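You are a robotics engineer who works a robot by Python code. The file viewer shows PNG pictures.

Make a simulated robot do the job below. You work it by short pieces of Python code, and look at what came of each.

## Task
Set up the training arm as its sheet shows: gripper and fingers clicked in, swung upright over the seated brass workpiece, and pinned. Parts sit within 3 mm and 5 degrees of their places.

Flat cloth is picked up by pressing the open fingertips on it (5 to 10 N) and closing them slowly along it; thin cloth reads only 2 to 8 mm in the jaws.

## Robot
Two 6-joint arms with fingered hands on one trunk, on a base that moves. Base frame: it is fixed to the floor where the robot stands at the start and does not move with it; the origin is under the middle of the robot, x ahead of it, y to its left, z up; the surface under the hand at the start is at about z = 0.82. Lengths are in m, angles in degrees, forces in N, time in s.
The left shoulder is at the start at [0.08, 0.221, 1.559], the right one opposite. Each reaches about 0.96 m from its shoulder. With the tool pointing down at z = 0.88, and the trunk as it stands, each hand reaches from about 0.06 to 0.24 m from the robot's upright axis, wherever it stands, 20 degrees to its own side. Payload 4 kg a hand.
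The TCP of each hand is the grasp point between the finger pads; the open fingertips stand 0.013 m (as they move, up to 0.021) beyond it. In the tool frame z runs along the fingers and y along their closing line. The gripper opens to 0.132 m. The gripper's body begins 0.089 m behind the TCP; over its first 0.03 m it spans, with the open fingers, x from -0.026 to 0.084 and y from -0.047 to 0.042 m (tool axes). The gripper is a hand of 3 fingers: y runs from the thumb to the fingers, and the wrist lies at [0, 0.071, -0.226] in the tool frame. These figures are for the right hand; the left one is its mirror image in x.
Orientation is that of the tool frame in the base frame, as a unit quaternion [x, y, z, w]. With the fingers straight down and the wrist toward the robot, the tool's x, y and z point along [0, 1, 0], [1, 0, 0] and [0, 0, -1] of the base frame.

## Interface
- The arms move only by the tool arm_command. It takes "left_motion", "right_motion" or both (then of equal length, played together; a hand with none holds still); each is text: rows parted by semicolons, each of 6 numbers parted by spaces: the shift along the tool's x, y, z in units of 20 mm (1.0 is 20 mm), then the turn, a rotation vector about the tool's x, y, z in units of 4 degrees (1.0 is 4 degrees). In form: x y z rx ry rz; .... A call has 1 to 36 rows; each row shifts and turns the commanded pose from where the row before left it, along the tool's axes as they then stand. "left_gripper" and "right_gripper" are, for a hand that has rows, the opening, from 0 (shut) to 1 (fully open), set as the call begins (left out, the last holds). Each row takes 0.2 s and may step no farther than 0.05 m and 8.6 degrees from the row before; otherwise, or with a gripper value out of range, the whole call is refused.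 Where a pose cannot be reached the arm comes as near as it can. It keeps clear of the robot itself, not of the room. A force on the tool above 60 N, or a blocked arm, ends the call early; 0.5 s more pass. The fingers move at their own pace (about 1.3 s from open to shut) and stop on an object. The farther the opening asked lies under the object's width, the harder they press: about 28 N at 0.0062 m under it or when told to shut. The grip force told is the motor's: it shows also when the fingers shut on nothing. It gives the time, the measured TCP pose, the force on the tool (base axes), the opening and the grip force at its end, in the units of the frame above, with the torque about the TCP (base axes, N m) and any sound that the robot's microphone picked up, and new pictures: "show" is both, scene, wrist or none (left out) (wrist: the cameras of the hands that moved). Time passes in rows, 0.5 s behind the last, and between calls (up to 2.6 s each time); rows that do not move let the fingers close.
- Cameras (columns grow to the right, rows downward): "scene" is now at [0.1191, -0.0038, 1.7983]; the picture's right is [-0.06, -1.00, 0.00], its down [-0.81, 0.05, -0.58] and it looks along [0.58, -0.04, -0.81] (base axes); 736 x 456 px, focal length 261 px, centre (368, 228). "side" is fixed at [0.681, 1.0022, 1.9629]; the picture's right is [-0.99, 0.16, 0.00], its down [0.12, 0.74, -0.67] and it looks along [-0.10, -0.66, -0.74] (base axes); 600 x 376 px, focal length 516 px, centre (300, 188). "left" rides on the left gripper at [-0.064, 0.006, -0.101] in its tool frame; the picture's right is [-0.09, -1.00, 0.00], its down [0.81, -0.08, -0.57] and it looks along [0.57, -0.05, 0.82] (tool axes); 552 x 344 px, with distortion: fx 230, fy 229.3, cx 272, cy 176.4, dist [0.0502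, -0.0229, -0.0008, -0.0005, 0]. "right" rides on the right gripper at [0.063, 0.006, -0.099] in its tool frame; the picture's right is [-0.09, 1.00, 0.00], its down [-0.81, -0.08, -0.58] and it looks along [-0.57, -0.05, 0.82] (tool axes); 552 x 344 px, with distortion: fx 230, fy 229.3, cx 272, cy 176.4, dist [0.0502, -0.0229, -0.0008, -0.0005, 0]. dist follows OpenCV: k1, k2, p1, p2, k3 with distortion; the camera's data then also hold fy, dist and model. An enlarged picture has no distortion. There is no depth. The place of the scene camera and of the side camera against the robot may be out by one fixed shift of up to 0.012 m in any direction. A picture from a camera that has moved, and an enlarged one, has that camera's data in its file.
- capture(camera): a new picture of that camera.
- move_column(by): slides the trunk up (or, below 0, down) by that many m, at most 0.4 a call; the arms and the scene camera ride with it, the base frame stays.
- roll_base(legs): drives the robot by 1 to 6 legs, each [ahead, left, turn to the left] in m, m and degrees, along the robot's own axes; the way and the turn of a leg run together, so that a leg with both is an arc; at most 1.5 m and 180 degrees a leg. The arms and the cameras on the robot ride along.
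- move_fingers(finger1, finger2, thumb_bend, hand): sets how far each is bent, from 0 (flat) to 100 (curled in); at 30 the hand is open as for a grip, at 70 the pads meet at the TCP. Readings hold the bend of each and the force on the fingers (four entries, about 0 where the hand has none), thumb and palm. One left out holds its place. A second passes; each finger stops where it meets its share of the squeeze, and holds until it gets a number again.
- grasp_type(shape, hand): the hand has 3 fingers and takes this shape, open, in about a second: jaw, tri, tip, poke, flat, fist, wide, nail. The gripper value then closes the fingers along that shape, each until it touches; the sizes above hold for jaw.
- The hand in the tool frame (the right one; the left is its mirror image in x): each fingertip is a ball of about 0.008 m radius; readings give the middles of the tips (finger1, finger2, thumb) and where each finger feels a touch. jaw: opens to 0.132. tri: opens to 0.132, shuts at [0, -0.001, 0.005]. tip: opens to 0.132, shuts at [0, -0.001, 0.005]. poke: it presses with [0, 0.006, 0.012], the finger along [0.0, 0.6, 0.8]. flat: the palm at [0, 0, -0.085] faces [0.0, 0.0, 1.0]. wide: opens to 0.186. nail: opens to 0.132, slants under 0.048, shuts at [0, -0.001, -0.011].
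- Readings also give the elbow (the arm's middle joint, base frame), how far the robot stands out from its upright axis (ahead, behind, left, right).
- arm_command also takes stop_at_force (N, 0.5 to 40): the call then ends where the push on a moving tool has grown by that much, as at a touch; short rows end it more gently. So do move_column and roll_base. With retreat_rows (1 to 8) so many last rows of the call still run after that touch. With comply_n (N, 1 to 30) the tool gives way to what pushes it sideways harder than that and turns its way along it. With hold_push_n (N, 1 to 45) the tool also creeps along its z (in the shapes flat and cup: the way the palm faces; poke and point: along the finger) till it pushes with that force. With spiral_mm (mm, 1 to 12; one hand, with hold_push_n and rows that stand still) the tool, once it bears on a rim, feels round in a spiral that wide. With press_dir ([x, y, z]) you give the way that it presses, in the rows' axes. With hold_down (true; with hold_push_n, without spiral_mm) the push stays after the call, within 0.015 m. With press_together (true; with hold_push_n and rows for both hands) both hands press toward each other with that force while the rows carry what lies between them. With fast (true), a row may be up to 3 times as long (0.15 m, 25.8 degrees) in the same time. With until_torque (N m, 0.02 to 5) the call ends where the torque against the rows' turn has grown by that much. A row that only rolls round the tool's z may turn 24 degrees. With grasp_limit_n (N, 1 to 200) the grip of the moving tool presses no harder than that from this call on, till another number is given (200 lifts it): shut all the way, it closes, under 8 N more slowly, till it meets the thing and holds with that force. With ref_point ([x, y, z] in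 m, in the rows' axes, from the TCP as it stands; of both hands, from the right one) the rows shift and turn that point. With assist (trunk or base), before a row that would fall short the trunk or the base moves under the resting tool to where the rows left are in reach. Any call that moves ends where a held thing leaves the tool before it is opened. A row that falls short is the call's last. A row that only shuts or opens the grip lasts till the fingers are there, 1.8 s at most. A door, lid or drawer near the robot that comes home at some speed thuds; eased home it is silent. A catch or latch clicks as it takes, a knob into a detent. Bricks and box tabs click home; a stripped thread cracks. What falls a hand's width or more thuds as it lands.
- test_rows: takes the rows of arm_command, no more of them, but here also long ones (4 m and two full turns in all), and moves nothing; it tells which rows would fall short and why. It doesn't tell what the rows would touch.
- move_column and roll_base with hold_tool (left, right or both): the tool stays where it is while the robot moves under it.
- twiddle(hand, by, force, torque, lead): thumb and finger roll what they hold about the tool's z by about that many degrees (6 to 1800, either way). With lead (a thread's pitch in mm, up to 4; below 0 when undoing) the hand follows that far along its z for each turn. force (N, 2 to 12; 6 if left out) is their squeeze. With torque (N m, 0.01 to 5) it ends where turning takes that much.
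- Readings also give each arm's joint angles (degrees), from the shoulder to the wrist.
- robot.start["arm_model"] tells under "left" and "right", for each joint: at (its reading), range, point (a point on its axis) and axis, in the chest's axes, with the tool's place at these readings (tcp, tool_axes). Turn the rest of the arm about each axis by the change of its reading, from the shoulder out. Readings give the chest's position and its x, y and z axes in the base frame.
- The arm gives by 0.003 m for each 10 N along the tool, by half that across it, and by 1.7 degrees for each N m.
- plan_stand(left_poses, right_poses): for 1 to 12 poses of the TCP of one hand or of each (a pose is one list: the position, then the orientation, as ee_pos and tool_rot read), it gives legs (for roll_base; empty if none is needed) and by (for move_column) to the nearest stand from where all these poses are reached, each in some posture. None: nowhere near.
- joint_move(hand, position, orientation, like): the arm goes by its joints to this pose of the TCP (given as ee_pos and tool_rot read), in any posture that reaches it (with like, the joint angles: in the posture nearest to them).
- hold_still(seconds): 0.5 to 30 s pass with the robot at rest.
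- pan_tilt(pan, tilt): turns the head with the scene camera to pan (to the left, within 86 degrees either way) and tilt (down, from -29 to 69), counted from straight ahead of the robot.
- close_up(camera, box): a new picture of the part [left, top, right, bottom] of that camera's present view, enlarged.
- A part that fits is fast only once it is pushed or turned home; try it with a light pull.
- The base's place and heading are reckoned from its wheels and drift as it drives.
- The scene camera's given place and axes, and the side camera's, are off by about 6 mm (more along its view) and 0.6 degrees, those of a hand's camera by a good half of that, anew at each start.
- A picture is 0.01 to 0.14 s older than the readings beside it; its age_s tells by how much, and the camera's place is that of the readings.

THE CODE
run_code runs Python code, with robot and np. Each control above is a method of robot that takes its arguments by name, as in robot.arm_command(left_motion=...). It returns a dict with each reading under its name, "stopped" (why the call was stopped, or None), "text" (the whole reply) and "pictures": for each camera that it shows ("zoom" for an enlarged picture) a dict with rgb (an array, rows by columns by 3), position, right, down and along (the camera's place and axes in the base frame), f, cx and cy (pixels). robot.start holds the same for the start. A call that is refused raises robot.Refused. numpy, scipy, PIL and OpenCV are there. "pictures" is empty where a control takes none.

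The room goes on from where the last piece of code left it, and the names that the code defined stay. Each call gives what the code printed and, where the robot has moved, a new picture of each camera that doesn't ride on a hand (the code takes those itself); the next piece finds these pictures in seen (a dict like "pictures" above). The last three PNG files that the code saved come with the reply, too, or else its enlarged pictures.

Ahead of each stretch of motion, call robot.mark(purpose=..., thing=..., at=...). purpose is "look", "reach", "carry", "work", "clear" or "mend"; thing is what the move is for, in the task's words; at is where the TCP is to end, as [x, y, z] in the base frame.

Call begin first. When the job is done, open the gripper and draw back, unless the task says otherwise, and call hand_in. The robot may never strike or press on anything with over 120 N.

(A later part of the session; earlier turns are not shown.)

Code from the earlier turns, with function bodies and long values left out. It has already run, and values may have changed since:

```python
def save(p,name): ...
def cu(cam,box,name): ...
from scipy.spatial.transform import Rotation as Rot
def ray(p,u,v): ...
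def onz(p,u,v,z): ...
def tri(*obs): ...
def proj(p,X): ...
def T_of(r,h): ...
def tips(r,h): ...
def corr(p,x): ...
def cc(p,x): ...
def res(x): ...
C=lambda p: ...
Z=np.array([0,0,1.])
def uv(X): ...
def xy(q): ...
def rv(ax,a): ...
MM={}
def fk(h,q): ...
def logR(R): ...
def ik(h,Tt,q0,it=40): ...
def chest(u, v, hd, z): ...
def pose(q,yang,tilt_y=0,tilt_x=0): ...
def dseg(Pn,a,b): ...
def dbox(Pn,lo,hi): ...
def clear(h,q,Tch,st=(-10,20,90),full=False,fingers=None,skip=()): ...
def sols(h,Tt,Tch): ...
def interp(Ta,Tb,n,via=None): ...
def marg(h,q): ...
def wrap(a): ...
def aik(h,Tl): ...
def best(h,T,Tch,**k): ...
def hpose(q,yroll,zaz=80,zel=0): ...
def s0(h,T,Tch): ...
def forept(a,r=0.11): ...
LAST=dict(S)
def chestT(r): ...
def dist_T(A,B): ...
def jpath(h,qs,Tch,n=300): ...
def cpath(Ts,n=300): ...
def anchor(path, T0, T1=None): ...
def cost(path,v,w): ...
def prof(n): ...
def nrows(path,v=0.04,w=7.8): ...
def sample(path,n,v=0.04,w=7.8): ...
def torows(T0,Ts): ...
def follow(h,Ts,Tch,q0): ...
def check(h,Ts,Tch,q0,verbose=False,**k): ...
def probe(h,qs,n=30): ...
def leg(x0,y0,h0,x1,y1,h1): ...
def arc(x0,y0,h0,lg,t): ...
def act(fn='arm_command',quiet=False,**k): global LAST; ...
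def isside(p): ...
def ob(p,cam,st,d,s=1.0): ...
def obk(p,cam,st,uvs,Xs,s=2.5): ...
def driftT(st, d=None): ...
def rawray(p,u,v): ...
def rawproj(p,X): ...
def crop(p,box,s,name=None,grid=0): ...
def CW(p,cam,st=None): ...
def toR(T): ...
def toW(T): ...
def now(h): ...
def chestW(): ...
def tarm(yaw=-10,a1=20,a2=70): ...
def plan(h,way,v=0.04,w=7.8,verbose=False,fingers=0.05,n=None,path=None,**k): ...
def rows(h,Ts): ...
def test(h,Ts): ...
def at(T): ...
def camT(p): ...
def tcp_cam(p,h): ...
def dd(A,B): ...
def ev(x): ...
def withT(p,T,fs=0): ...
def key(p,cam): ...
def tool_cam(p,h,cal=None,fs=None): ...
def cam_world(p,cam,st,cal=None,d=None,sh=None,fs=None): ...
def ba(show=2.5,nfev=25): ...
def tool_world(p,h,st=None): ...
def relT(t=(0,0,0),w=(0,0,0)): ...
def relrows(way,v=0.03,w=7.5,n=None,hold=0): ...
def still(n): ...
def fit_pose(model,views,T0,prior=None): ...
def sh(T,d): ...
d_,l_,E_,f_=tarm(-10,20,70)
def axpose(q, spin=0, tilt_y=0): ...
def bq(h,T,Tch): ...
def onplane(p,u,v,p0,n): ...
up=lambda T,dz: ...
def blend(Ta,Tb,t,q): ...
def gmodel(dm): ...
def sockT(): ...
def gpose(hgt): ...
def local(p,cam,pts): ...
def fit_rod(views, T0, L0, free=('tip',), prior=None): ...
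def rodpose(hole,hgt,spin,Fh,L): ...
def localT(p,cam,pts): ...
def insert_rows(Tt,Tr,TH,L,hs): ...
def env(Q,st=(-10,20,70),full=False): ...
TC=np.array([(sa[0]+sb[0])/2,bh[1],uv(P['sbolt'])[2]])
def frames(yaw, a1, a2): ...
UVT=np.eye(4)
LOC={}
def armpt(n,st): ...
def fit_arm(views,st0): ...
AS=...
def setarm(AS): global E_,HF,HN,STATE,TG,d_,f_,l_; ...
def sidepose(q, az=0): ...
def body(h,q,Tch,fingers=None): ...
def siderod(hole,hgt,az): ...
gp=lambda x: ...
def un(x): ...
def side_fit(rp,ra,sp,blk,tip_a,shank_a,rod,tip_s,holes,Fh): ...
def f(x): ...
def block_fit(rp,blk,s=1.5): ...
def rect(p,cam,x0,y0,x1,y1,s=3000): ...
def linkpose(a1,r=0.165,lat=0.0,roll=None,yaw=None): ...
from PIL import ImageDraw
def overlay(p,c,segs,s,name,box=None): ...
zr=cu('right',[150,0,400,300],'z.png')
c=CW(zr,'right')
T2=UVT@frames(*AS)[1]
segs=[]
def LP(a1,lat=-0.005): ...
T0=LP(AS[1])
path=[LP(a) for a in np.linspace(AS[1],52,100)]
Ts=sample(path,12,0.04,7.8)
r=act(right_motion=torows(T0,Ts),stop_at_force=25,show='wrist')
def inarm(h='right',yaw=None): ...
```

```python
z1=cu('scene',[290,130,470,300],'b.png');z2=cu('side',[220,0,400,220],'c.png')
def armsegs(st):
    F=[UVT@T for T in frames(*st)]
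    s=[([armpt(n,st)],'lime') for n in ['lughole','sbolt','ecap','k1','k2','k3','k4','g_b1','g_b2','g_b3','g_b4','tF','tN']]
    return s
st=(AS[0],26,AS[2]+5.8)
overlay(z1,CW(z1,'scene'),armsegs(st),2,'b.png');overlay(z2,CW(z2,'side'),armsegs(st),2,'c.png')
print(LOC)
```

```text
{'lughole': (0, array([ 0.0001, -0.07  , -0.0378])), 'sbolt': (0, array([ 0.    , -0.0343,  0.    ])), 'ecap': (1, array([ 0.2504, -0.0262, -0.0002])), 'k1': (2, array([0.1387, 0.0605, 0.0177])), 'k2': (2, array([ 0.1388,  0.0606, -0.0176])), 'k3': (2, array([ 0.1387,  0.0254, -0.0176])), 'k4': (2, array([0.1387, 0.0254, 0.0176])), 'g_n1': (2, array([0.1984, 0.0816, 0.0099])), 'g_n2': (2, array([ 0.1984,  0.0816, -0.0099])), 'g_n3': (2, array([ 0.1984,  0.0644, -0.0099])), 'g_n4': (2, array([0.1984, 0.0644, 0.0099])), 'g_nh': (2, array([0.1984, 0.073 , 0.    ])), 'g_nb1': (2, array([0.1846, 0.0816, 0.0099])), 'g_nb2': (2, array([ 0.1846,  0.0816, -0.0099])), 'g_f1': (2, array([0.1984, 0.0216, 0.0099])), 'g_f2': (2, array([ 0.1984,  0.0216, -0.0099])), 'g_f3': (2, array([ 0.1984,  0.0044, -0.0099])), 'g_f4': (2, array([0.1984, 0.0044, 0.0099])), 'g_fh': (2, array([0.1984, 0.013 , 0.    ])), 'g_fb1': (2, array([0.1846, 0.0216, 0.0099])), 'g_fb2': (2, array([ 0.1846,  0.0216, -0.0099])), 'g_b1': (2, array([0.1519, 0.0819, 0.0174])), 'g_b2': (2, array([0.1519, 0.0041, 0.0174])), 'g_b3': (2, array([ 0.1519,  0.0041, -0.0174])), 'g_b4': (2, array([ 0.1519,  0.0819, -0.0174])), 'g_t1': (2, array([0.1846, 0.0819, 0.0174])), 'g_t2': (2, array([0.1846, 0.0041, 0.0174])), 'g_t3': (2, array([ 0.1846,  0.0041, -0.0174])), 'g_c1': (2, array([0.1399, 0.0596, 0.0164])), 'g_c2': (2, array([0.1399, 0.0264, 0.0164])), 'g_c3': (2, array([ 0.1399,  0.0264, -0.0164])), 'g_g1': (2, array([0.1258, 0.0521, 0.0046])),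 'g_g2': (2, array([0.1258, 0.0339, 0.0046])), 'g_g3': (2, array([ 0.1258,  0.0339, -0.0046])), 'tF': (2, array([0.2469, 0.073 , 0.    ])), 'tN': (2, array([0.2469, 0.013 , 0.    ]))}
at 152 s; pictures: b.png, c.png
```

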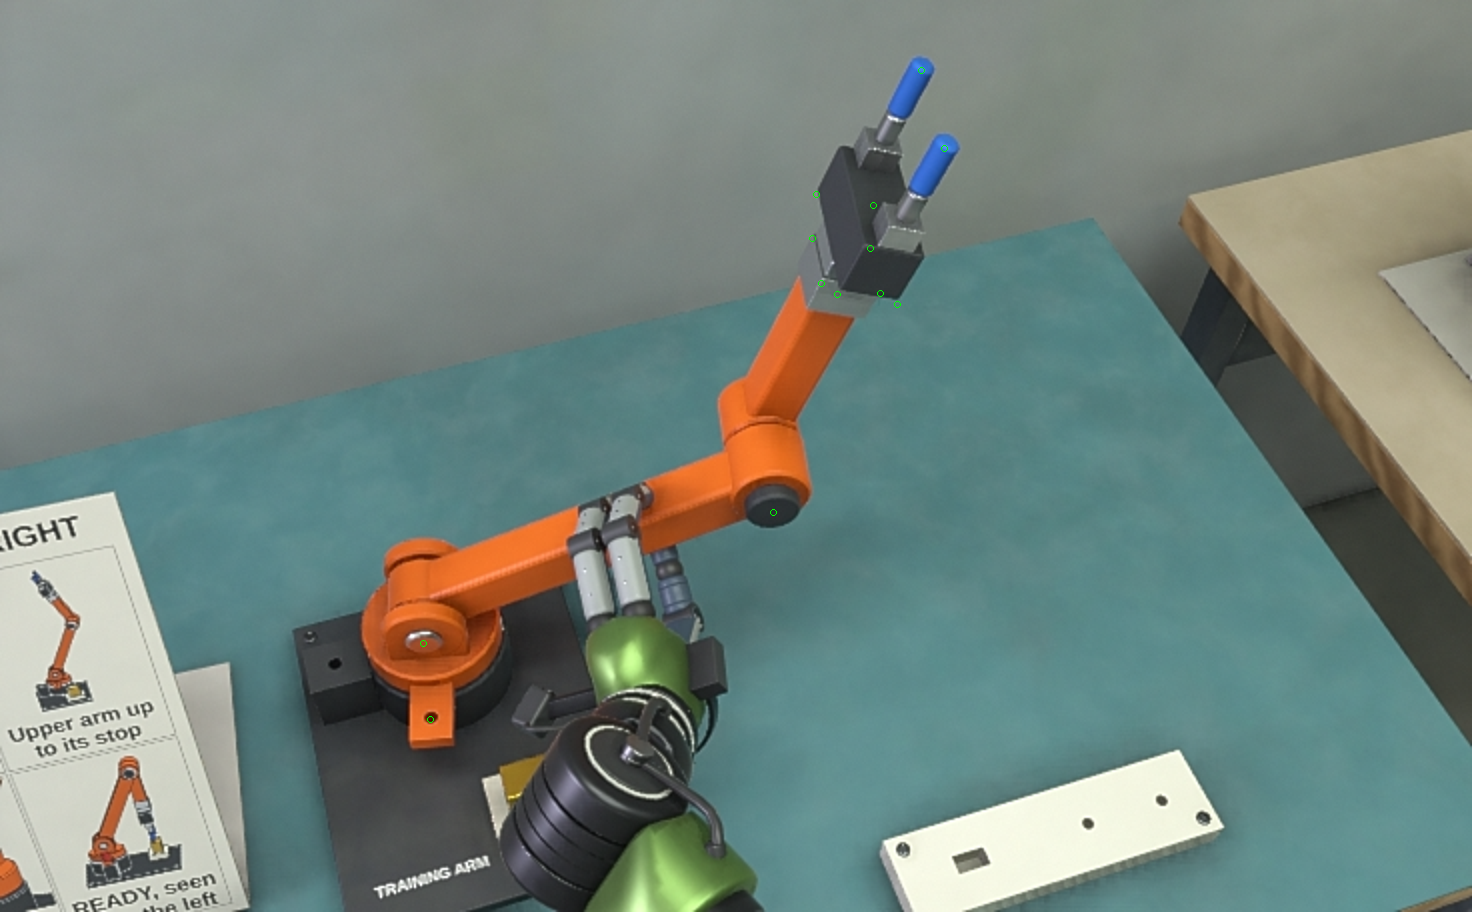

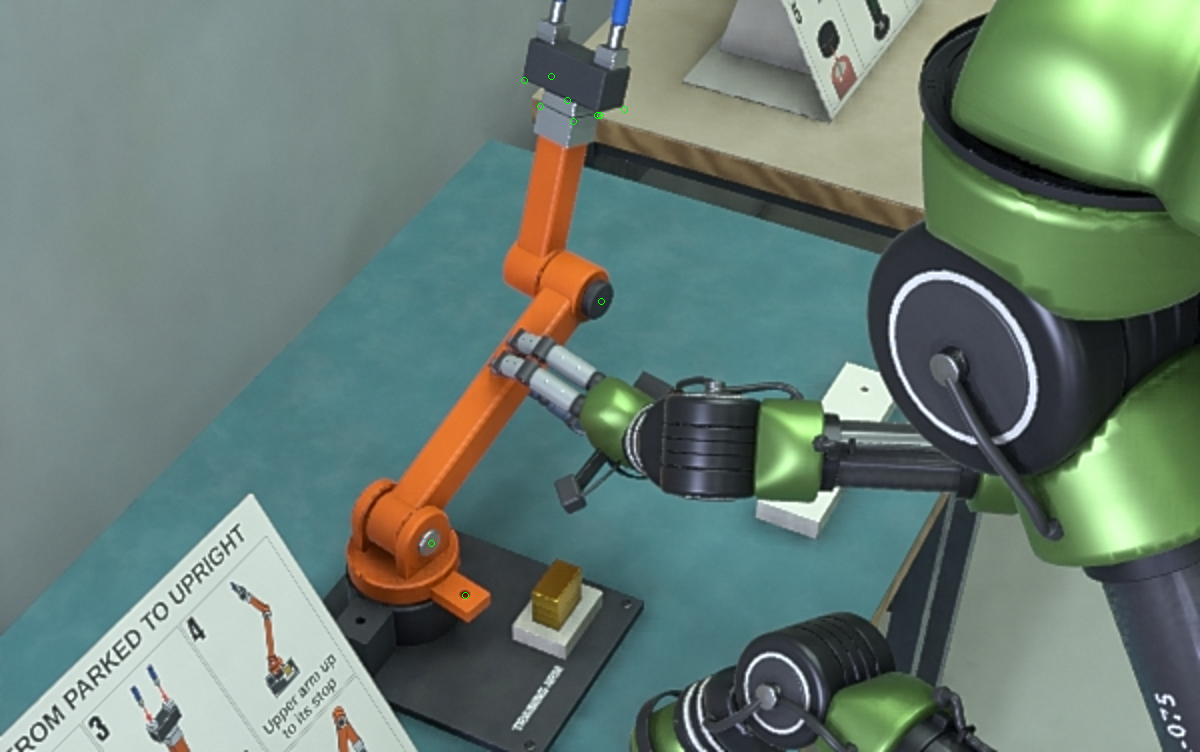

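```python
def rotabout(T,p,ax,deg):
    R=Rot.from_rotvec(np.array(ax)*np.radians(deg)).as_matrix();A=T.copy();A[:3,:3]=R@T[:3,:3];A[:3,3]=p+R@(T[:3,3]-p);return A
def Ft(h='right'): return np.round(T_of(LAST,h)[:3,:3].T@np.array(LAST[h+'_contact_force']),1)
T0=now('right');ax=-xy(l_)+xy([0,0,0]);pc=xy(TC)
print(ax,np.linalg.norm(ax))
Tb=T0@relT((0.001,0,0))
path=[rotabout(blend(T0,Tb,0,uv(T0[:3,3]+(Tb[:3,3]-T0[:3,3])*min(1,a/5))),pc,ax,a) for a in np.linspace(0,14,60)]
Ts=sample(path,9,0.04,7.8)
print([np.round(uv(T[:3,3]),4) for T in Ts[::4]])
r=act(right_motion=torows(T0,Ts),stop_at_force=28,grasp_limit_n=200,right_gripper=0.0,show='wrist')
crop(r['pictures']['right'],(0,0,552,344),2,'a.png')
print(inarm(),dd(Ts[-1],now('right')),'Ftool',Ft(),LAST['right_finger forces'],LAST['right_fingertips'])
```

```text
[-0.6513  0.7588  0.    ] 0.9999999999999999
[array([-0.2203,  0.5255,  1.011 ]), array([-0.2327,  0.5283,  1.0294]), array([-0.2419,  0.5305,  1.0411])]
t 154.2 stopped: None
  right uv [-0.2439  0.5265  1.0326] F [-4.6, -5.9, -19.3] M [0.39, -0.28, -0.02] open 0.0337 grip 28.2 q [-41.9, 5.8, 0.0, 87.7, -57.8, -75.6, 28.0]
  ["right joints allow a turn about the tool's z of: [110.0, -160.0]"]
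(np.float64(37.93), np.float64(0.1618), np.float64(-0.0047)) (array([  0.9, -10.5,  -0.5]), array([ 0.39, -0.07,  0.81])) Ftool [  7.1 -19.4   1.9] [9.1, 8.7, 0.0, 0.0, 38.4, 0.1] [[0.0121, 0.0147, 0.0038], [-0.0119, 0.0138, 0.0034], [-0.0002, -0.0324, 0.0035]]
at 154 s; pictures: scene, side, a.png
```

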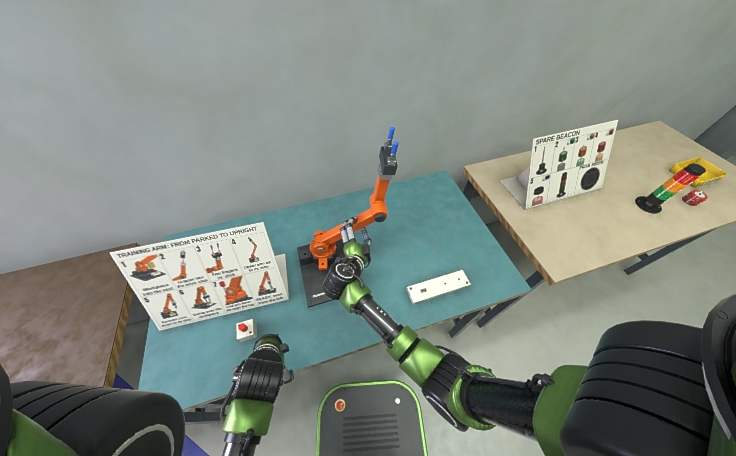

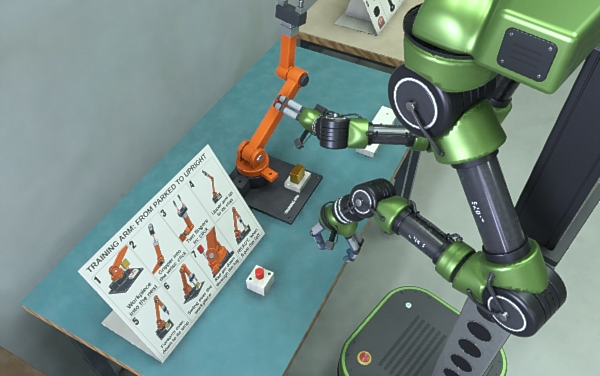

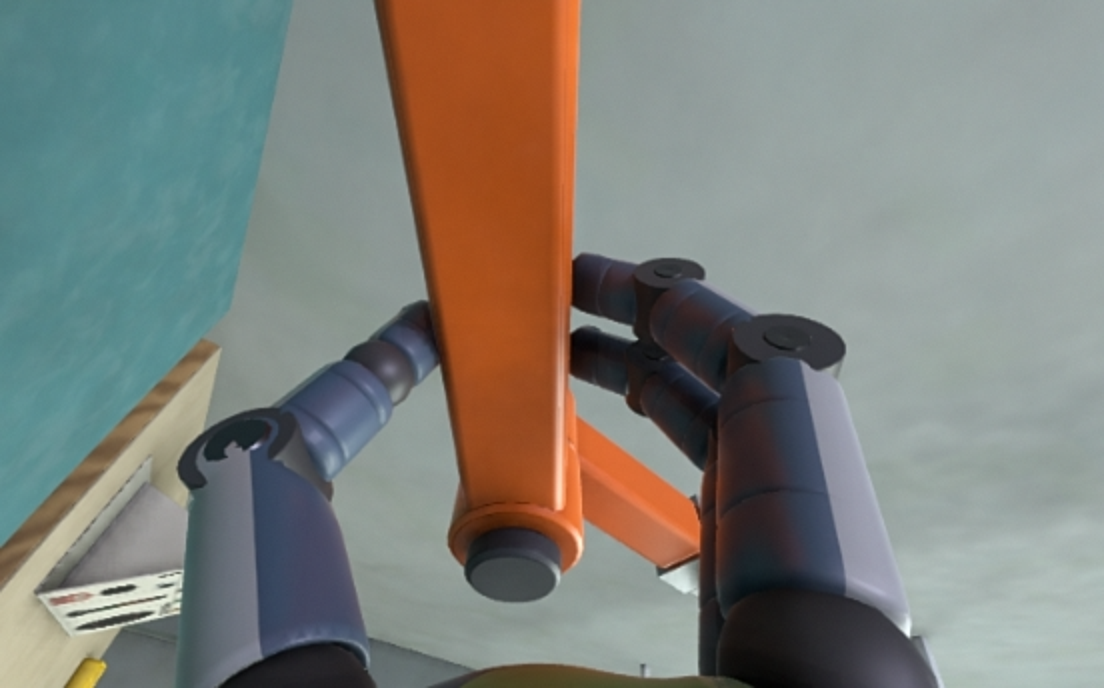

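```python
C0=Ts[-1]
path=[rotabout(C0@relT((0.002*min(1,a/8),0,0),(0,0,4*min(1,a/12))),pc,ax,a) for a in np.linspace(0,17,60)]
Ts=sample(path,10,0.04,7.8)
check('right',Ts,chestW(),LAST['right_joint angles'],fingers=0.035,st=(AS[0],52,98),full=True,skip=('upper',))
r=act(right_motion=torows(C0,Ts),stop_at_force=16,show='wrist')
crop(r['pictures']['right'],(0,0,552,344),2,'a.png')
print(inarm(),dd(Ts[-1],now('right')),'Ftool',Ft(),LAST['right_finger forces'],LAST['right_fingertips'])
```

```text
right 10 rows; joint margin 30.8 clear (0.038, 'fin', 'hub')
t 156.9 stopped: None
  right uv [-0.277   0.5314  1.065 ] F [-12.2, -9.5, -13.1] M [0.06, -0.01, -0.06] open 0.0338 grip 27.4 q [-46.5, 11.2, 0.0, 83.7, -66.8, -84.5, 20.0]
  ["right joints allow a turn about the tool's z of: [130.0, -160.0]"]
(np.float64(54.45), np.float64(0.162), np.float64(-0.0065)) (array([ -2. , -11.8,  -2.4]), array([ 0.69, -0.29, -0.06])) Ftool [  1.8 -20.2  -0.4] [8.7, 9.3, 0.0, 0.0, 38.3, 0.1] [[0.0121, 0.0147, 0.0038], [-0.0127, 0.0147, 0.0024], [0.0004, -0.0332, 0.0039]]
at 157 s; pictures: scene, side, a.png
```

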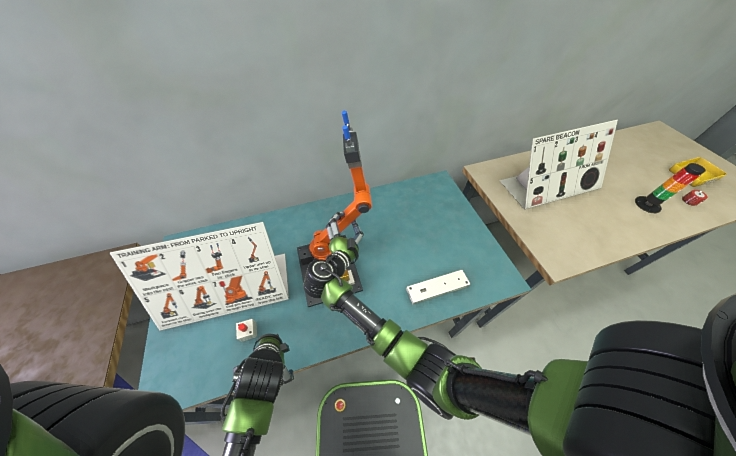

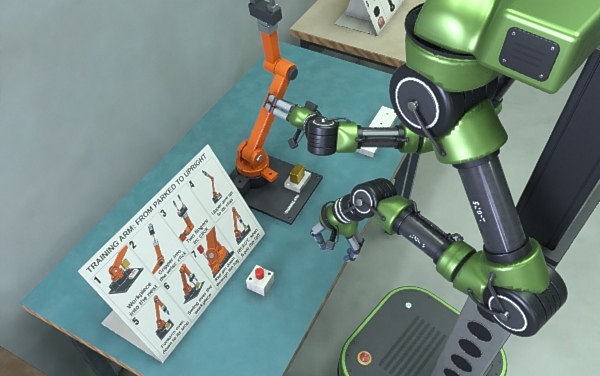

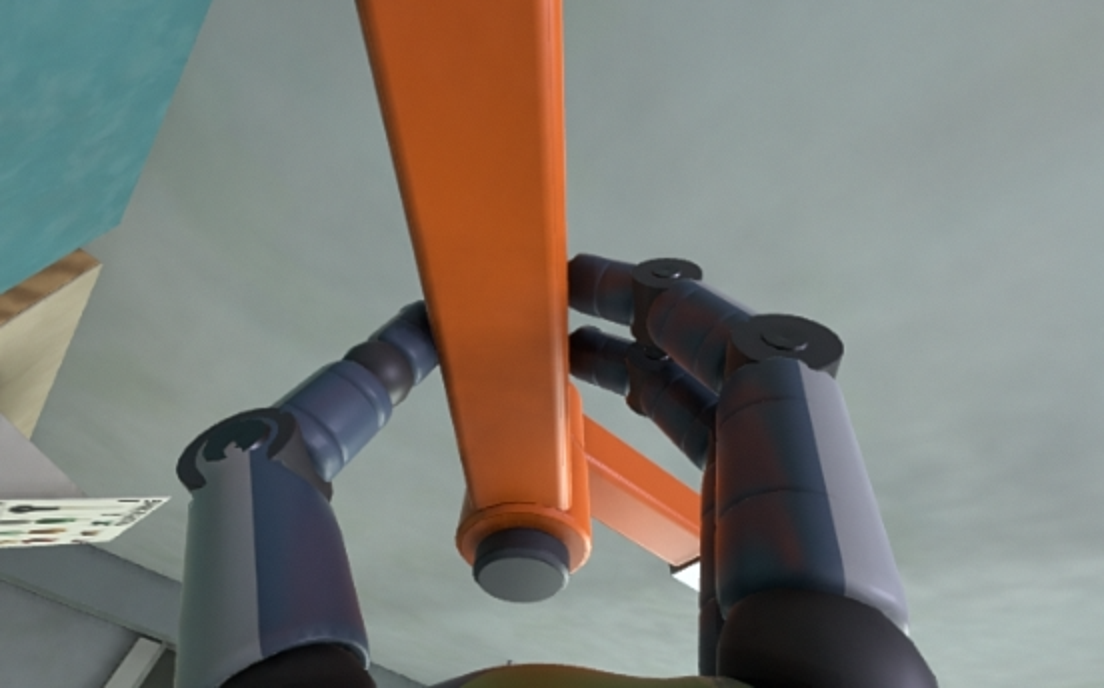

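```python
C0=Ts[-1]
Ts=[rotabout(C0,pc,ax,a) for a in np.cumsum([1.3]*5+[0.8]*12)]
check('right',Ts,chestW(),LAST['right_joint angles'],fingers=0.035,st=(AS[0],60,106),full=True,skip=('upper',))
r=act(right_motion=torows(C0,Ts),stop_at_force=10,show='wrist')
crop(r['pictures']['right'],(0,0,552,344),2,'a.png')
print(inarm(),dd(Ts[-1],now('right')),'Ftool',Ft(),LAST['right_finger forces'],LAST['right_fingertips'])
z1=cu('scene',[260,80,440,300],'b.png');z2=cu('side',[190,0,370,220],'c.png')
st=(AS[0],60,AS[2]+39.8)
overlay(z1,CW(z1,'scene'),armsegs(st),2,'b.png');overlay(z2,CW(z2,'side'),armsegs(st),2,'c.png')
```

```text
right 17 rows; joint margin 24.8 clear (0.044, 'fin', 'hub')
t 159.9 stopped: stopped in row 12 (right hand): the force on the tool changed by as much as was asked; the commanded pose now lies on the row's line, as far along as the tool got
  right uv [-0.2988  0.5368  1.0765] F [-9.6, -8.7, -11.8] M [0.26, -0.19, -0.08] open 0.0352 grip 27.6 q [-48.8, 14.4, 0.0, 79.0, -74.0, -88.5, 15.1]
  ["right joints allow a turn about the tool's z of: [150.0, -150.0]", "stopped in row 12 (right hand): the force on the tool changed by as much as was asked; the commanded pose now lies on the row's line, as far along as the tool got"]
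(np.float64(63.42), np.float64(0.1603), np.float64(-0.0057)) (array([  1. , -31.7,  -1.1]), array([ 0.8 , -0.4 ,  5.57])) Ftool [  5.3 -16.7   0.6] [9.7, 8.5, 0.0, 0.1, 34.4, 0.1] [[0.0125, 0.0131, 0.0031], [-0.0114, 0.0116, 0.0014], [-0.0002, -0.035, 0.0036]]
at 160 s; pictures: scene, side, a.png, b.png, c.png
```

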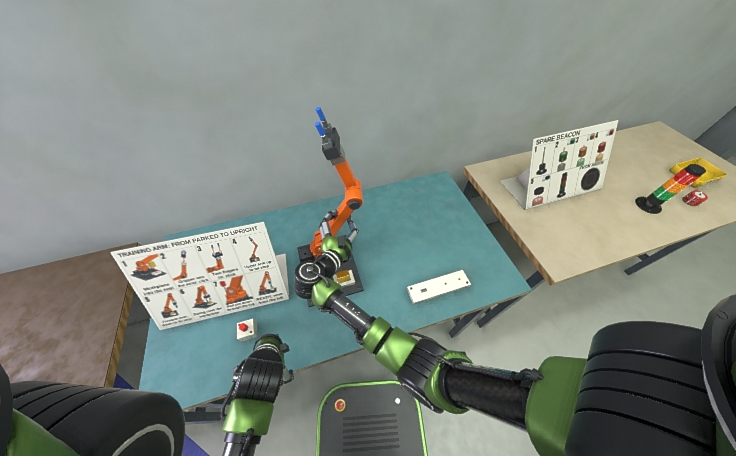

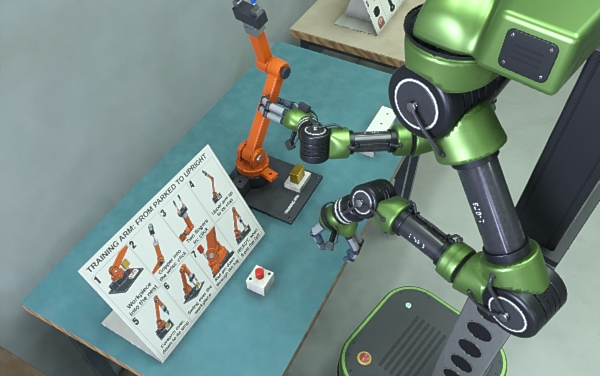

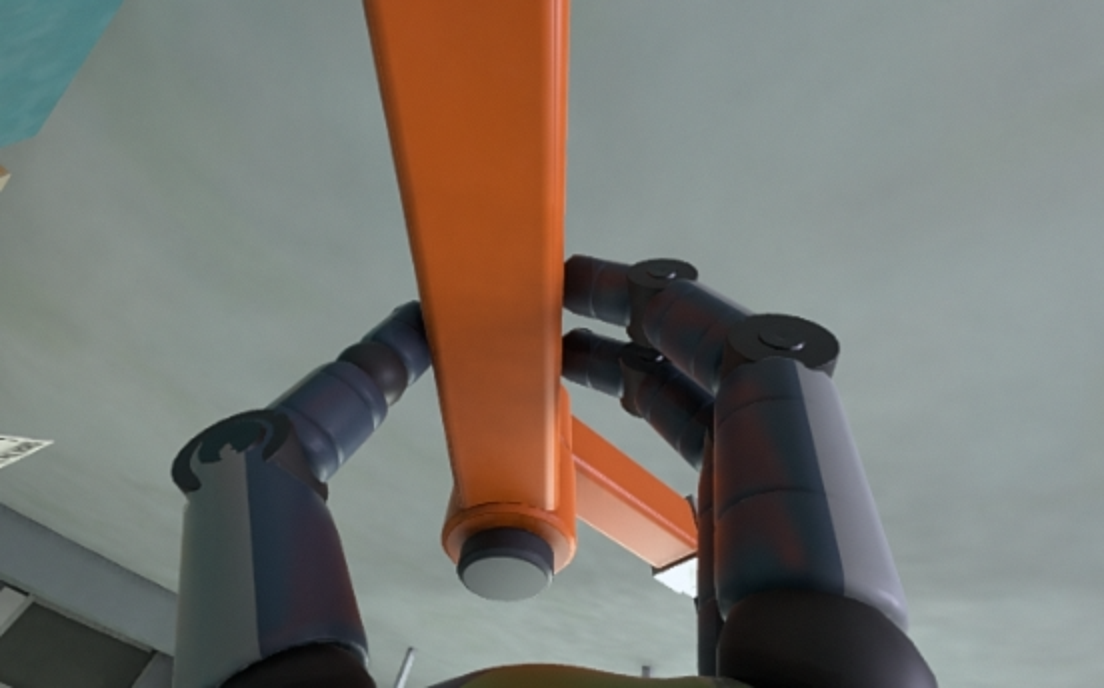

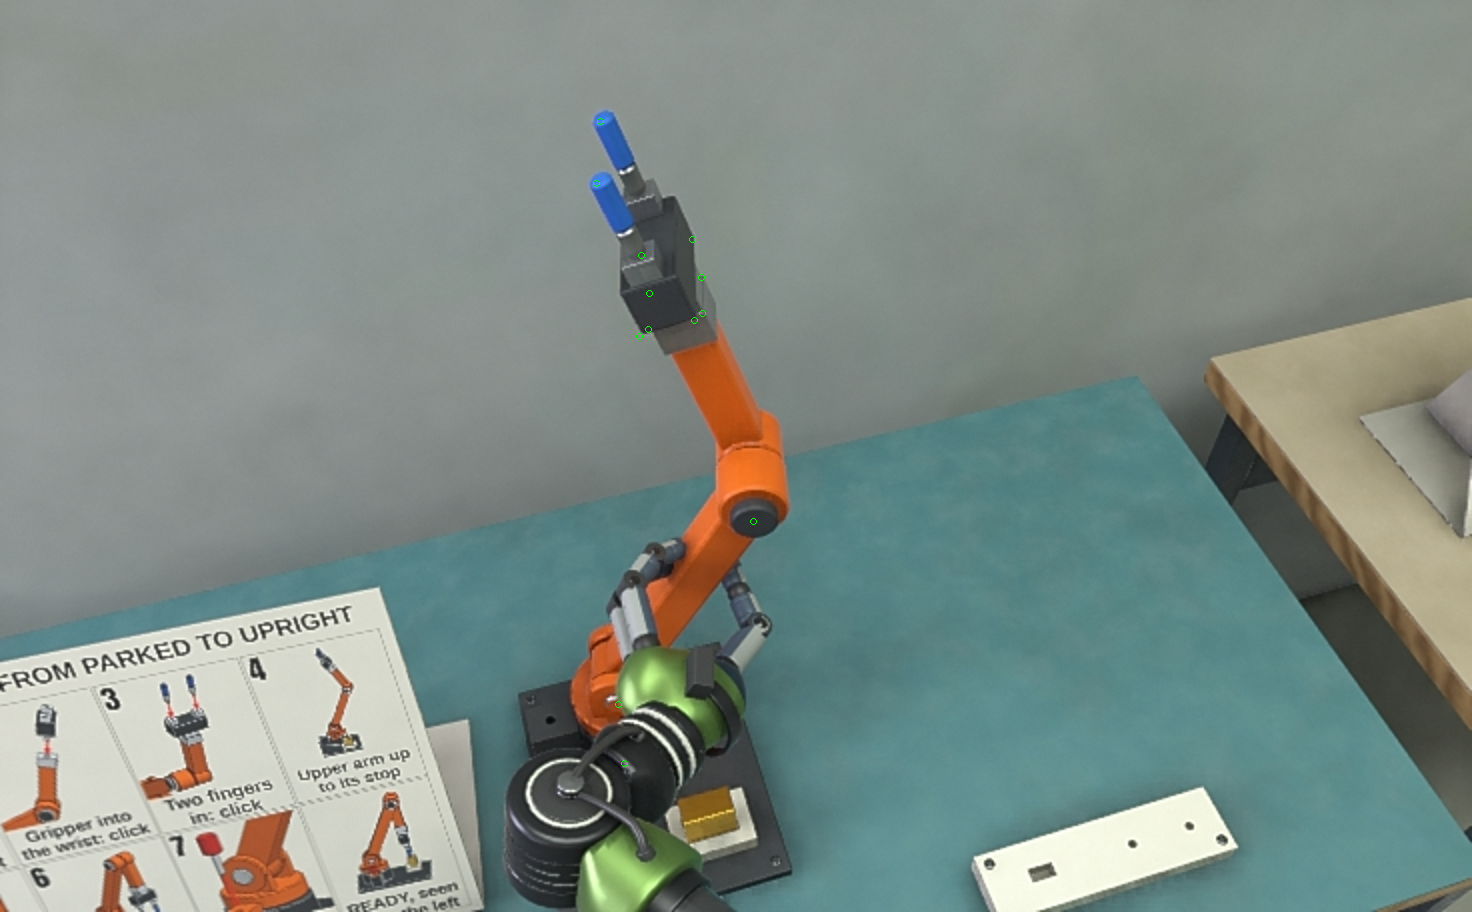

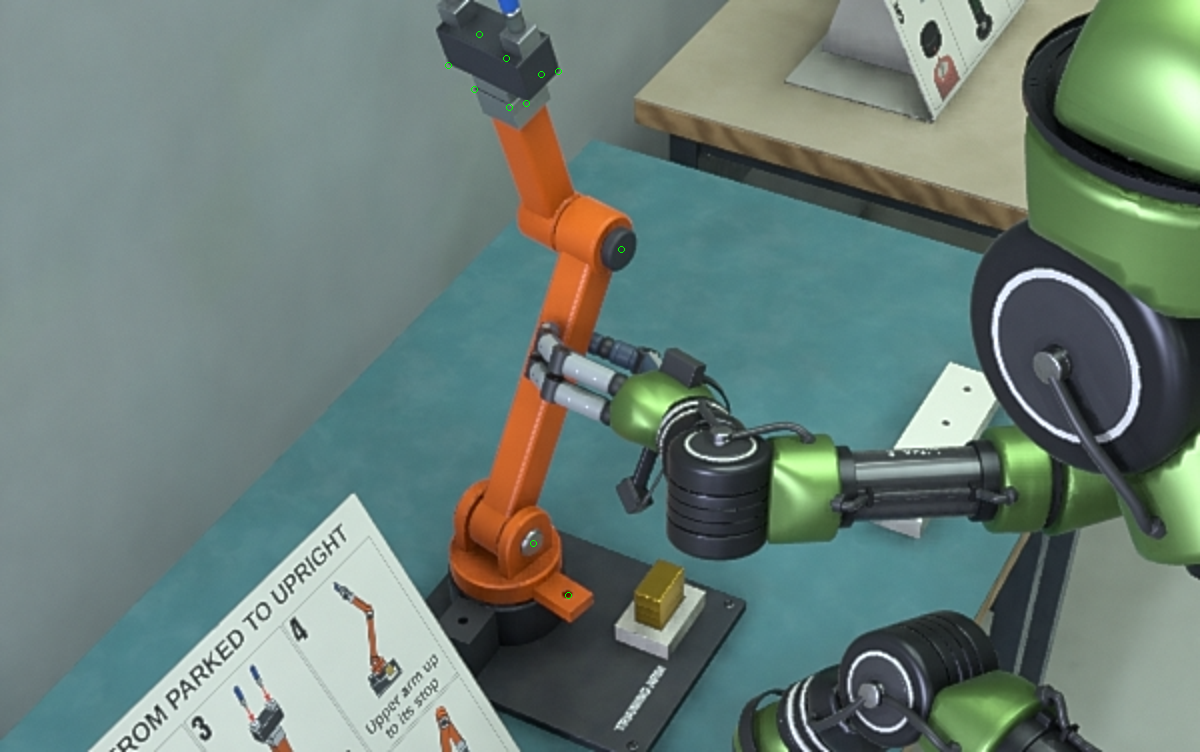

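```python
AS=np.array([AS[0],60.0,106.0]);setarm(AS)
def dirv(a,yaw=None):
    d,l,_,_=tarm(AS[0] if yaw is None else yaw,0,0);return d*np.cos(np.radians(a))+Z*np.sin(np.radians(a))
TH=np.array([0,-0.075,0.004])
def pushpose(a2,slack=0,r=0.10,lat=0.046,gap=0,yaw=None):
    yaw=AS[0] if yaw is None else yaw;d,l,E,f=tarm(yaw,60,a2)
    c=E+r*f+(0.0145+0.008+gap)*dirv(a2+90,yaw)+lat*l
    T=hpose(c,a2+90+slack,zaz=yaw+90);return T@relT(-TH)
Tch=chestW();print('chest',uv(Tch[:3,3]))
for a2 in [106,80,50,20,-10,-40,-70,-90,-96]:
    print(a2,[(s,bq('right',pushpose(a2,s),Tch)) for s in (-25,0,25)])
def swingpose(yaw,r=0.075,yroll=0,zel=-20,back=0.004):
    d,l,E,f=tarm(yaw,60,-90)
    return hpose(E+0.043*l-r*Z,yroll,zaz=yaw+180,zel=zel)@relT((0,0,-back))
for yr in (0,180):
  for zel in (0,-25):
    print(yr,zel,[bq('right',swingpose(y,yroll=yr,zel=zel),Tch) for y in (-13,-40,-65,-90)])
```

```text
chest [-0.3702 -0.0734  1.4792]
106 [(-25, (24, [-50, 31, 80, -84, -91, -14])), (0, (29, [-50, 29, 73, -100, -86, -23])), (25, (37, [-48, 24, 70, -115, -78, -33]))]
80 [(-25, (21, [-45, 28, 98, -66, -94, -9])), (0, (26, [-47, 27, 89, -82, -89, -19])), (25, (33, [-47, 24, 83, -98, -82, -28]))]
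50 [(-25, (19, [-35, 23, 115, -41, -96, 2])), (0, (23, [-40, 23, 106, -60, -92, -10])), (25, (28, [-42, 21, 98, -77, -87, -19]))]
20 [(-25, (24, [-20, 14, 123, -12, -88, 17])), (0, (24, [-29, 16, 118, -34, -91, 4])), (25, (27, [-35, 17, 110, -54, -88, -6]))]
-10 [(-25, (26, [-8, 4, 121, 17, -69, 26])), (0, (26, [-16, 8, 121, -6, -78, 19])), (25, (30, [-25, 11, 117, -28, -83, 9]))]
-40 [(-25, (39, [-2, -2, 108, 50, -48, 21])), (0, (33, [-8, 1, 114, 22, -58, 25])), (25, (31, [-16, 4, 116, -3, -68, 22]))]
-70 [(-25, (58, [-5, -2, 89, 99, -36, -5])), (0, (47, [-7, -2, 100, 58, -38, 15])), (25, (40, [-12, -1, 107, 24, -48, 27]))]
-90 [(-25, (26, [-12, 2, 75, 138, -39, -28])), (0, (59, [-10, -1, 88, 95, -31, -5])), (25, (48, [-12, -1, 99, 47, -35, 21]))]
-96 [(-25, (15, [-15, 3, 70, 149, -42, -33])), (0, (56, [-12, 0, 85, 108, -30, -14])), (25, (51, [-13, -1, 96, 56, -31, 17]))]
0 0 [None, (11, [1, 18, 69, 89, -104, -4]), (45, [-9, -6, 98, 89, -70, 2]), (41, [-36, -15, 106, 87, -17, 3])]
0 -25 [None, (7, [-2, 19, 83, 74, -108, 24]), (36, [-10, -2, 110, 66, -79, 40]), (28, [-35, -11, 119, 31, -42, 75])]
180 0 [(1, [-1, 24, 60, 95, -50, 171]), (-2, [-9, -2, 94, 84, -15, -174]), (43, [-33, -13, 104, -88, -34, -2]), (31, [-58, -3, 95, -90, -84, -2])]
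180 -25 [(5, [-3, 22, 78, 57, -53, -167]), (40, [-12, 1, 107, 15, -38, -122]), (31, [-33, -9, 116, -47, -52, -60]), (24, [-55, 0, 107, -70, -91, -35])]
at 160 s; pictures: none, as the robot has not moved
```

```python
def swingpose(yaw,r=0.075,yroll=0,zel=-20,daz=0,back=0.004):
    d,l,E,f=tarm(yaw,60,-90)
    return hpose(E+0.043*l-r*Z,yroll,zaz=yaw+180+daz,zel=zel)@relT((0,0,-back))
for yr in (0,180):
  for zel in (20,0,-20,-35):
    for daz in (0,-15,-30):
      print(yr,zel,daz,[bq('right',swingpose(y,yroll=yr,zel=zel,daz=daz),Tch) for y in (-13,-50,-90)])
print(MM['right']['lo'],MM['right']['hi'])
```

```text
0 20 0 [None, (18, [-3, 12, 63, 104, -97, -27]), (21, [-35, -11, 89, 143, -34, -66])]
0 20 -15 [None, (37, [-7, 3, 74, 109, -78, -30]), (-4, [-46, -8, 86, -168, -27, -115])]
0 20 -30 [None, (47, [-14, -3, 81, 117, -58, -38]), (21, [-54, -2, 80, -133, -39, -151])]
0 0 0 [None, (22, [-1, 7, 83, 90, -93, 0]), (41, [-36, -15, 106, 87, -17, 3])]
0 0 -15 [None, (42, [-6, -1, 93, 89, -73, 2]), (0, [-48, -12, 103, -82, -9, 172])]
0 0 -30 [(15, [0, 27, 54, 88, -100, -9]), (48, [-14, -7, 99, 89, -50, 2]), (-5, [-56, -5, 97, -87, -32, 177])]
0 -20 0 [None, (19, [-3, 8, 94, 76, -96, 25]), (30, [-35, -13, 117, 35, -36, 68])]
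0 -20 -15 [(1, [-1, 39, 48, 72, -114, 2]), (36, [-7, 1, 104, 71, -79, 32]), (32, [-46, -10, 115, -11, -30, 114])]
0 -20 -30 [(13, [-2, 26, 69, 75, -102, 15]), (37, [-14, -5, 110, 62, -59, 41]), (24, [-54, -4, 109, -44, -41, 148])]
0 -35 0 [(-6, [-4, 57, 23, 51, -121, -8]), (13, [-5, 13, 98, 66, -102, 41]), (26, [-34, -7, 121, 28, -56, 85])]
0 -35 -15 [(-2, [-4, 40, 55, 63, -117, 16]), (27, [-9, 6, 107, 60, -88, 51]), (28, [-43, -5, 119, 2, -50, 112])]
0 -35 -30 [(9, [-4, 29, 73, 66, -106, 30]), (35, [-15, 1, 112, 50, -72, 63]), (32, [-50, -1, 115, -23, -54, 138])]
180 20 0 [(21, [-2, 32, 31, 127, -62, 151]), (-4, [-18, -4, 83, -168, -27, 90]), (27, [-56, 1, 77, -106, -88, 26])]
180 20 -15 [(26, [-6, 18, 54, 138, -43, 145]), (34, [-28, -5, 83, -130, -41, 53]), (10, [-59, 10, 65, -102, -105, 24])]
180 20 -30 [(-1, [-11, 11, 65, 165, -31, 118]), (49, [-37, -2, 80, -115, -61, 36]), (-6, [-60, 22, 48, -96, -121, 27])]
180 0 0 [(1, [-1, 24, 60, 95, -50, 171]), (47, [-17, -8, 100, -59, -3, -31]), (31, [-58, -3, 95, -90, -84, -2])]
180 0 -15 [(-5, [-4, 13, 75, 93, -32, 177]), (46, [-28, -10, 101, -87, -29, -3]), (13, [-61, 6, 84, -90, -102, 0])]
180 0 -30 [(-6, [-10, 6, 84, 88, -11, -178]), (49, [-38, -7, 98, -89, -54, -2]), (-2, [-61, 16, 70, -88, -117, 3])]
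180 -20 0 [(2, [-2, 22, 75, 64, -51, -170]), (36, [-18, -6, 111, -11, -31, -92]), (27, [-56, -1, 106, -74, -88, -29])]
180 -20 -15 [(20, [-6, 14, 87, 47, -39, -152]), (35, [-28, -7, 112, -47, -43, -56]), (10, [-59, 7, 96, -78, -105, -23])]
180 -20 -30 [(52, [-11, 8, 95, 15, -29, -119]), (38, [-37, -4, 109, -64, -63, -39]), (-4, [-60, 16, 84, -78, -119, -16])]
180 -35 0 [(11, [-5, 23, 82, 43, -57, -161]), (32, [-21, -1, 115, -14, -51, -100]), (19, [-53, 4, 109, -64, -96, -47])]
180 -35 -15 [(31, [-9, 17, 92, 25, -50, -141]), (32, [-29, -1, 115, -37, -61, -76]), (5, [-56, 11, 100, -69, -110, -39])]
180 -35 -30 [(48, [-14, 12, 99, 1, -47, -116]), (35, [-36, 2, 112, -52, -75, -60]), (-8, [-57, 19, 89, -70, -123, -30])]
[-107.  -66.    0.    2. -164. -115. -172.] [107. 124.   0. 147. 164. 115. 172.]
at 160 s; pictures: none, as the robot has not moved
```

```python
def pushpose(a2,slack=0,r=0.098,lat=0.047,gap=0,yaw=None):
    yaw=AS[0] if yaw is None else yaw;d,l,E,f=tarm(yaw,60,a2)
    c=E+r*f+(0.0145+0.008+gap)*dirv(a2+90,yaw)+lat*l
    T=hpose(c,a2+90+slack,zaz=yaw+90);return T@relT(-TH)
for a2,ss in [(106,(-35,-20,0)),(80,(-20,0,15)),(50,(0,15,30)),(20,(15,30,45)),(-10,(20,40,55)),(-40,(30,50,65)),(-70,(40,55,70)),(-90,(45,60,75))]:
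    o=[]
    for s in ss:
        T=pushpose(a2,s);q=s0('right',T,Tch)
        o.append((s,a2+90+s,bq('right',T,Tch),clear('right',q,Tch,st=(AS[0],60,a2),full=True,fingers=0.132,skip=('fore',))))
    print(a2);[print('   ',x) for x in o]
```

```text
106
    (-35, 161, (23, [-49, 31, 83, -78, -92, -10]), (0.034, 'fin', 'grip'))
    (-20, 176, (25, [-50, 31, 78, -87, -90, -15]), (0.039, 'fin', 'grip'))
    (0, 196, (29, [-50, 29, 72, -100, -86, -23]), (0.039, 'fin', 'grip'))
80
    (-20, 150, (22, [-45, 28, 96, -69, -93, -11]), (0.039, 'fin', 'grip'))
    (0, 170, (26, [-47, 27, 89, -82, -89, -18]), (0.039, 'fin', 'grip'))
    (15, 185, (30, [-47, 25, 85, -92, -85, -24]), (0.039, 'fin', 'grip'))
50
    (0, 140, (23, [-40, 23, 106, -60, -92, -9]), (0.039, 'fin', 'grip'))
    (15, 155, (26, [-42, 22, 101, -70, -89, -15]), (0.039, 'fin', 'grip'))
    (30, 170, (30, [-43, 21, 96, -80, -85, -20]), (0.035, 'cam', 'hub'))
20
    (15, 125, (25, [-33, 17, 113, -46, -90, -2]), (0.039, 'fin', 'grip'))
    (30, 140, (27, [-36, 17, 108, -58, -88, -8]), (0.035, 'cam', 'hub'))
    (45, 155, (30, [-38, 16, 103, -69, -85, -13]), (0.019, 'cam', 'hub'))
-10
    (20, 100, (29, [-24, 10, 118, -24, -82, 11]), (0.039, 'fin', 'grip'))
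    (40, 120, (32, [-30, 12, 112, -41, -83, 4]), (0.024, 'cam', 'hub'))
    (55, 135, (32, [-33, 12, 107, -53, -83, -1]), (0.012, 'cam', 'hub'))
-40
    (30, 80, (32, [-18, 5, 115, -8, -70, 21]), (0.035, 'cam', 'hub'))
    (50, 100, (35, [-25, 7, 112, -26, -75, 16]), (0.015, 'cam', 'hub'))
    (65, 115, (38, [-30, 9, 108, -38, -77, 12]), (0.01, 'cam', 'hub'))
-70
    (40, 60, (38, [-16, 1, 109, 7, -55, 29]), (0.024, 'cam', 'hub'))
    (55, 75, (38, [-21, 4, 109, -7, -62, 28]), (0.012, 'cam', 'hub'))
    (70, 90, (40, [-26, 6, 107, -21, -68, 25]), (0.011, 'cam', 'hub'))
-90
    (45, 45, (43, [-17, 0, 104, 19, -44, 32]), (0.019, 'cam', 'hub'))
    (60, 60, (41, [-21, 2, 106, 3, -52, 34]), (0.01, 'cam', 'hub'))
    (75, 75, (42, [-26, 5, 105, -11, -60, 33]), (0.009, 'fin', 'hub'))
at 160 s; pictures: none, as the robot has not moved
```

```python
robot.mark(purpose='clear',thing='upper arm',at=at(linkpose(60,lat=-0.06)))
r=act(right_motion=relrows([relT((0,-0.012,0))],n=3),right_gripper=1.0,show='wrist')
crop(r['pictures']['right'],(0,0,552,344),2,'a.png')
print(inarm(),'Ftool',Ft(),LAST['right_finger forces'],LAST['right_fingertips'])
z1=cu('scene',[260,80,440,300],'b.png');z2=cu('side',[190,0,370,220],'c.png')
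overlay(z1,CW(z1,'scene'),armsegs(AS),2,'b.png');overlay(z2,CW(z2,'side'),armsegs(AS),2,'c.png')
```

```text
t 161.1 stopped: None
  right uv [-0.2924  0.5338  1.0704] F [0.3, 1.1, 0.2] M [-0.01, 0.01, 0.0] open 0.1113 grip 0.0 q [-48.1, 13.1, 0.0, 79.4, -74.4, -86.7, 15.0]
  ["right joints allow a turn about the tool's z of: [140.0, -150.0]"]
(np.float64(60.2), np.float64(0.1582), np.float64(-0.0073)) Ftool [ 0.2  0.9 -0.6] [0.0, 0.0, 0.0, 0.0, 0.1, 0.1] [[0.0122, 0.0611, 0.004], [-0.0123, 0.0602, 0.0054], [0.0002, -0.0668, 0.0042]]
at 161 s; pictures: scene, side, a.png, b.png, c.png
```

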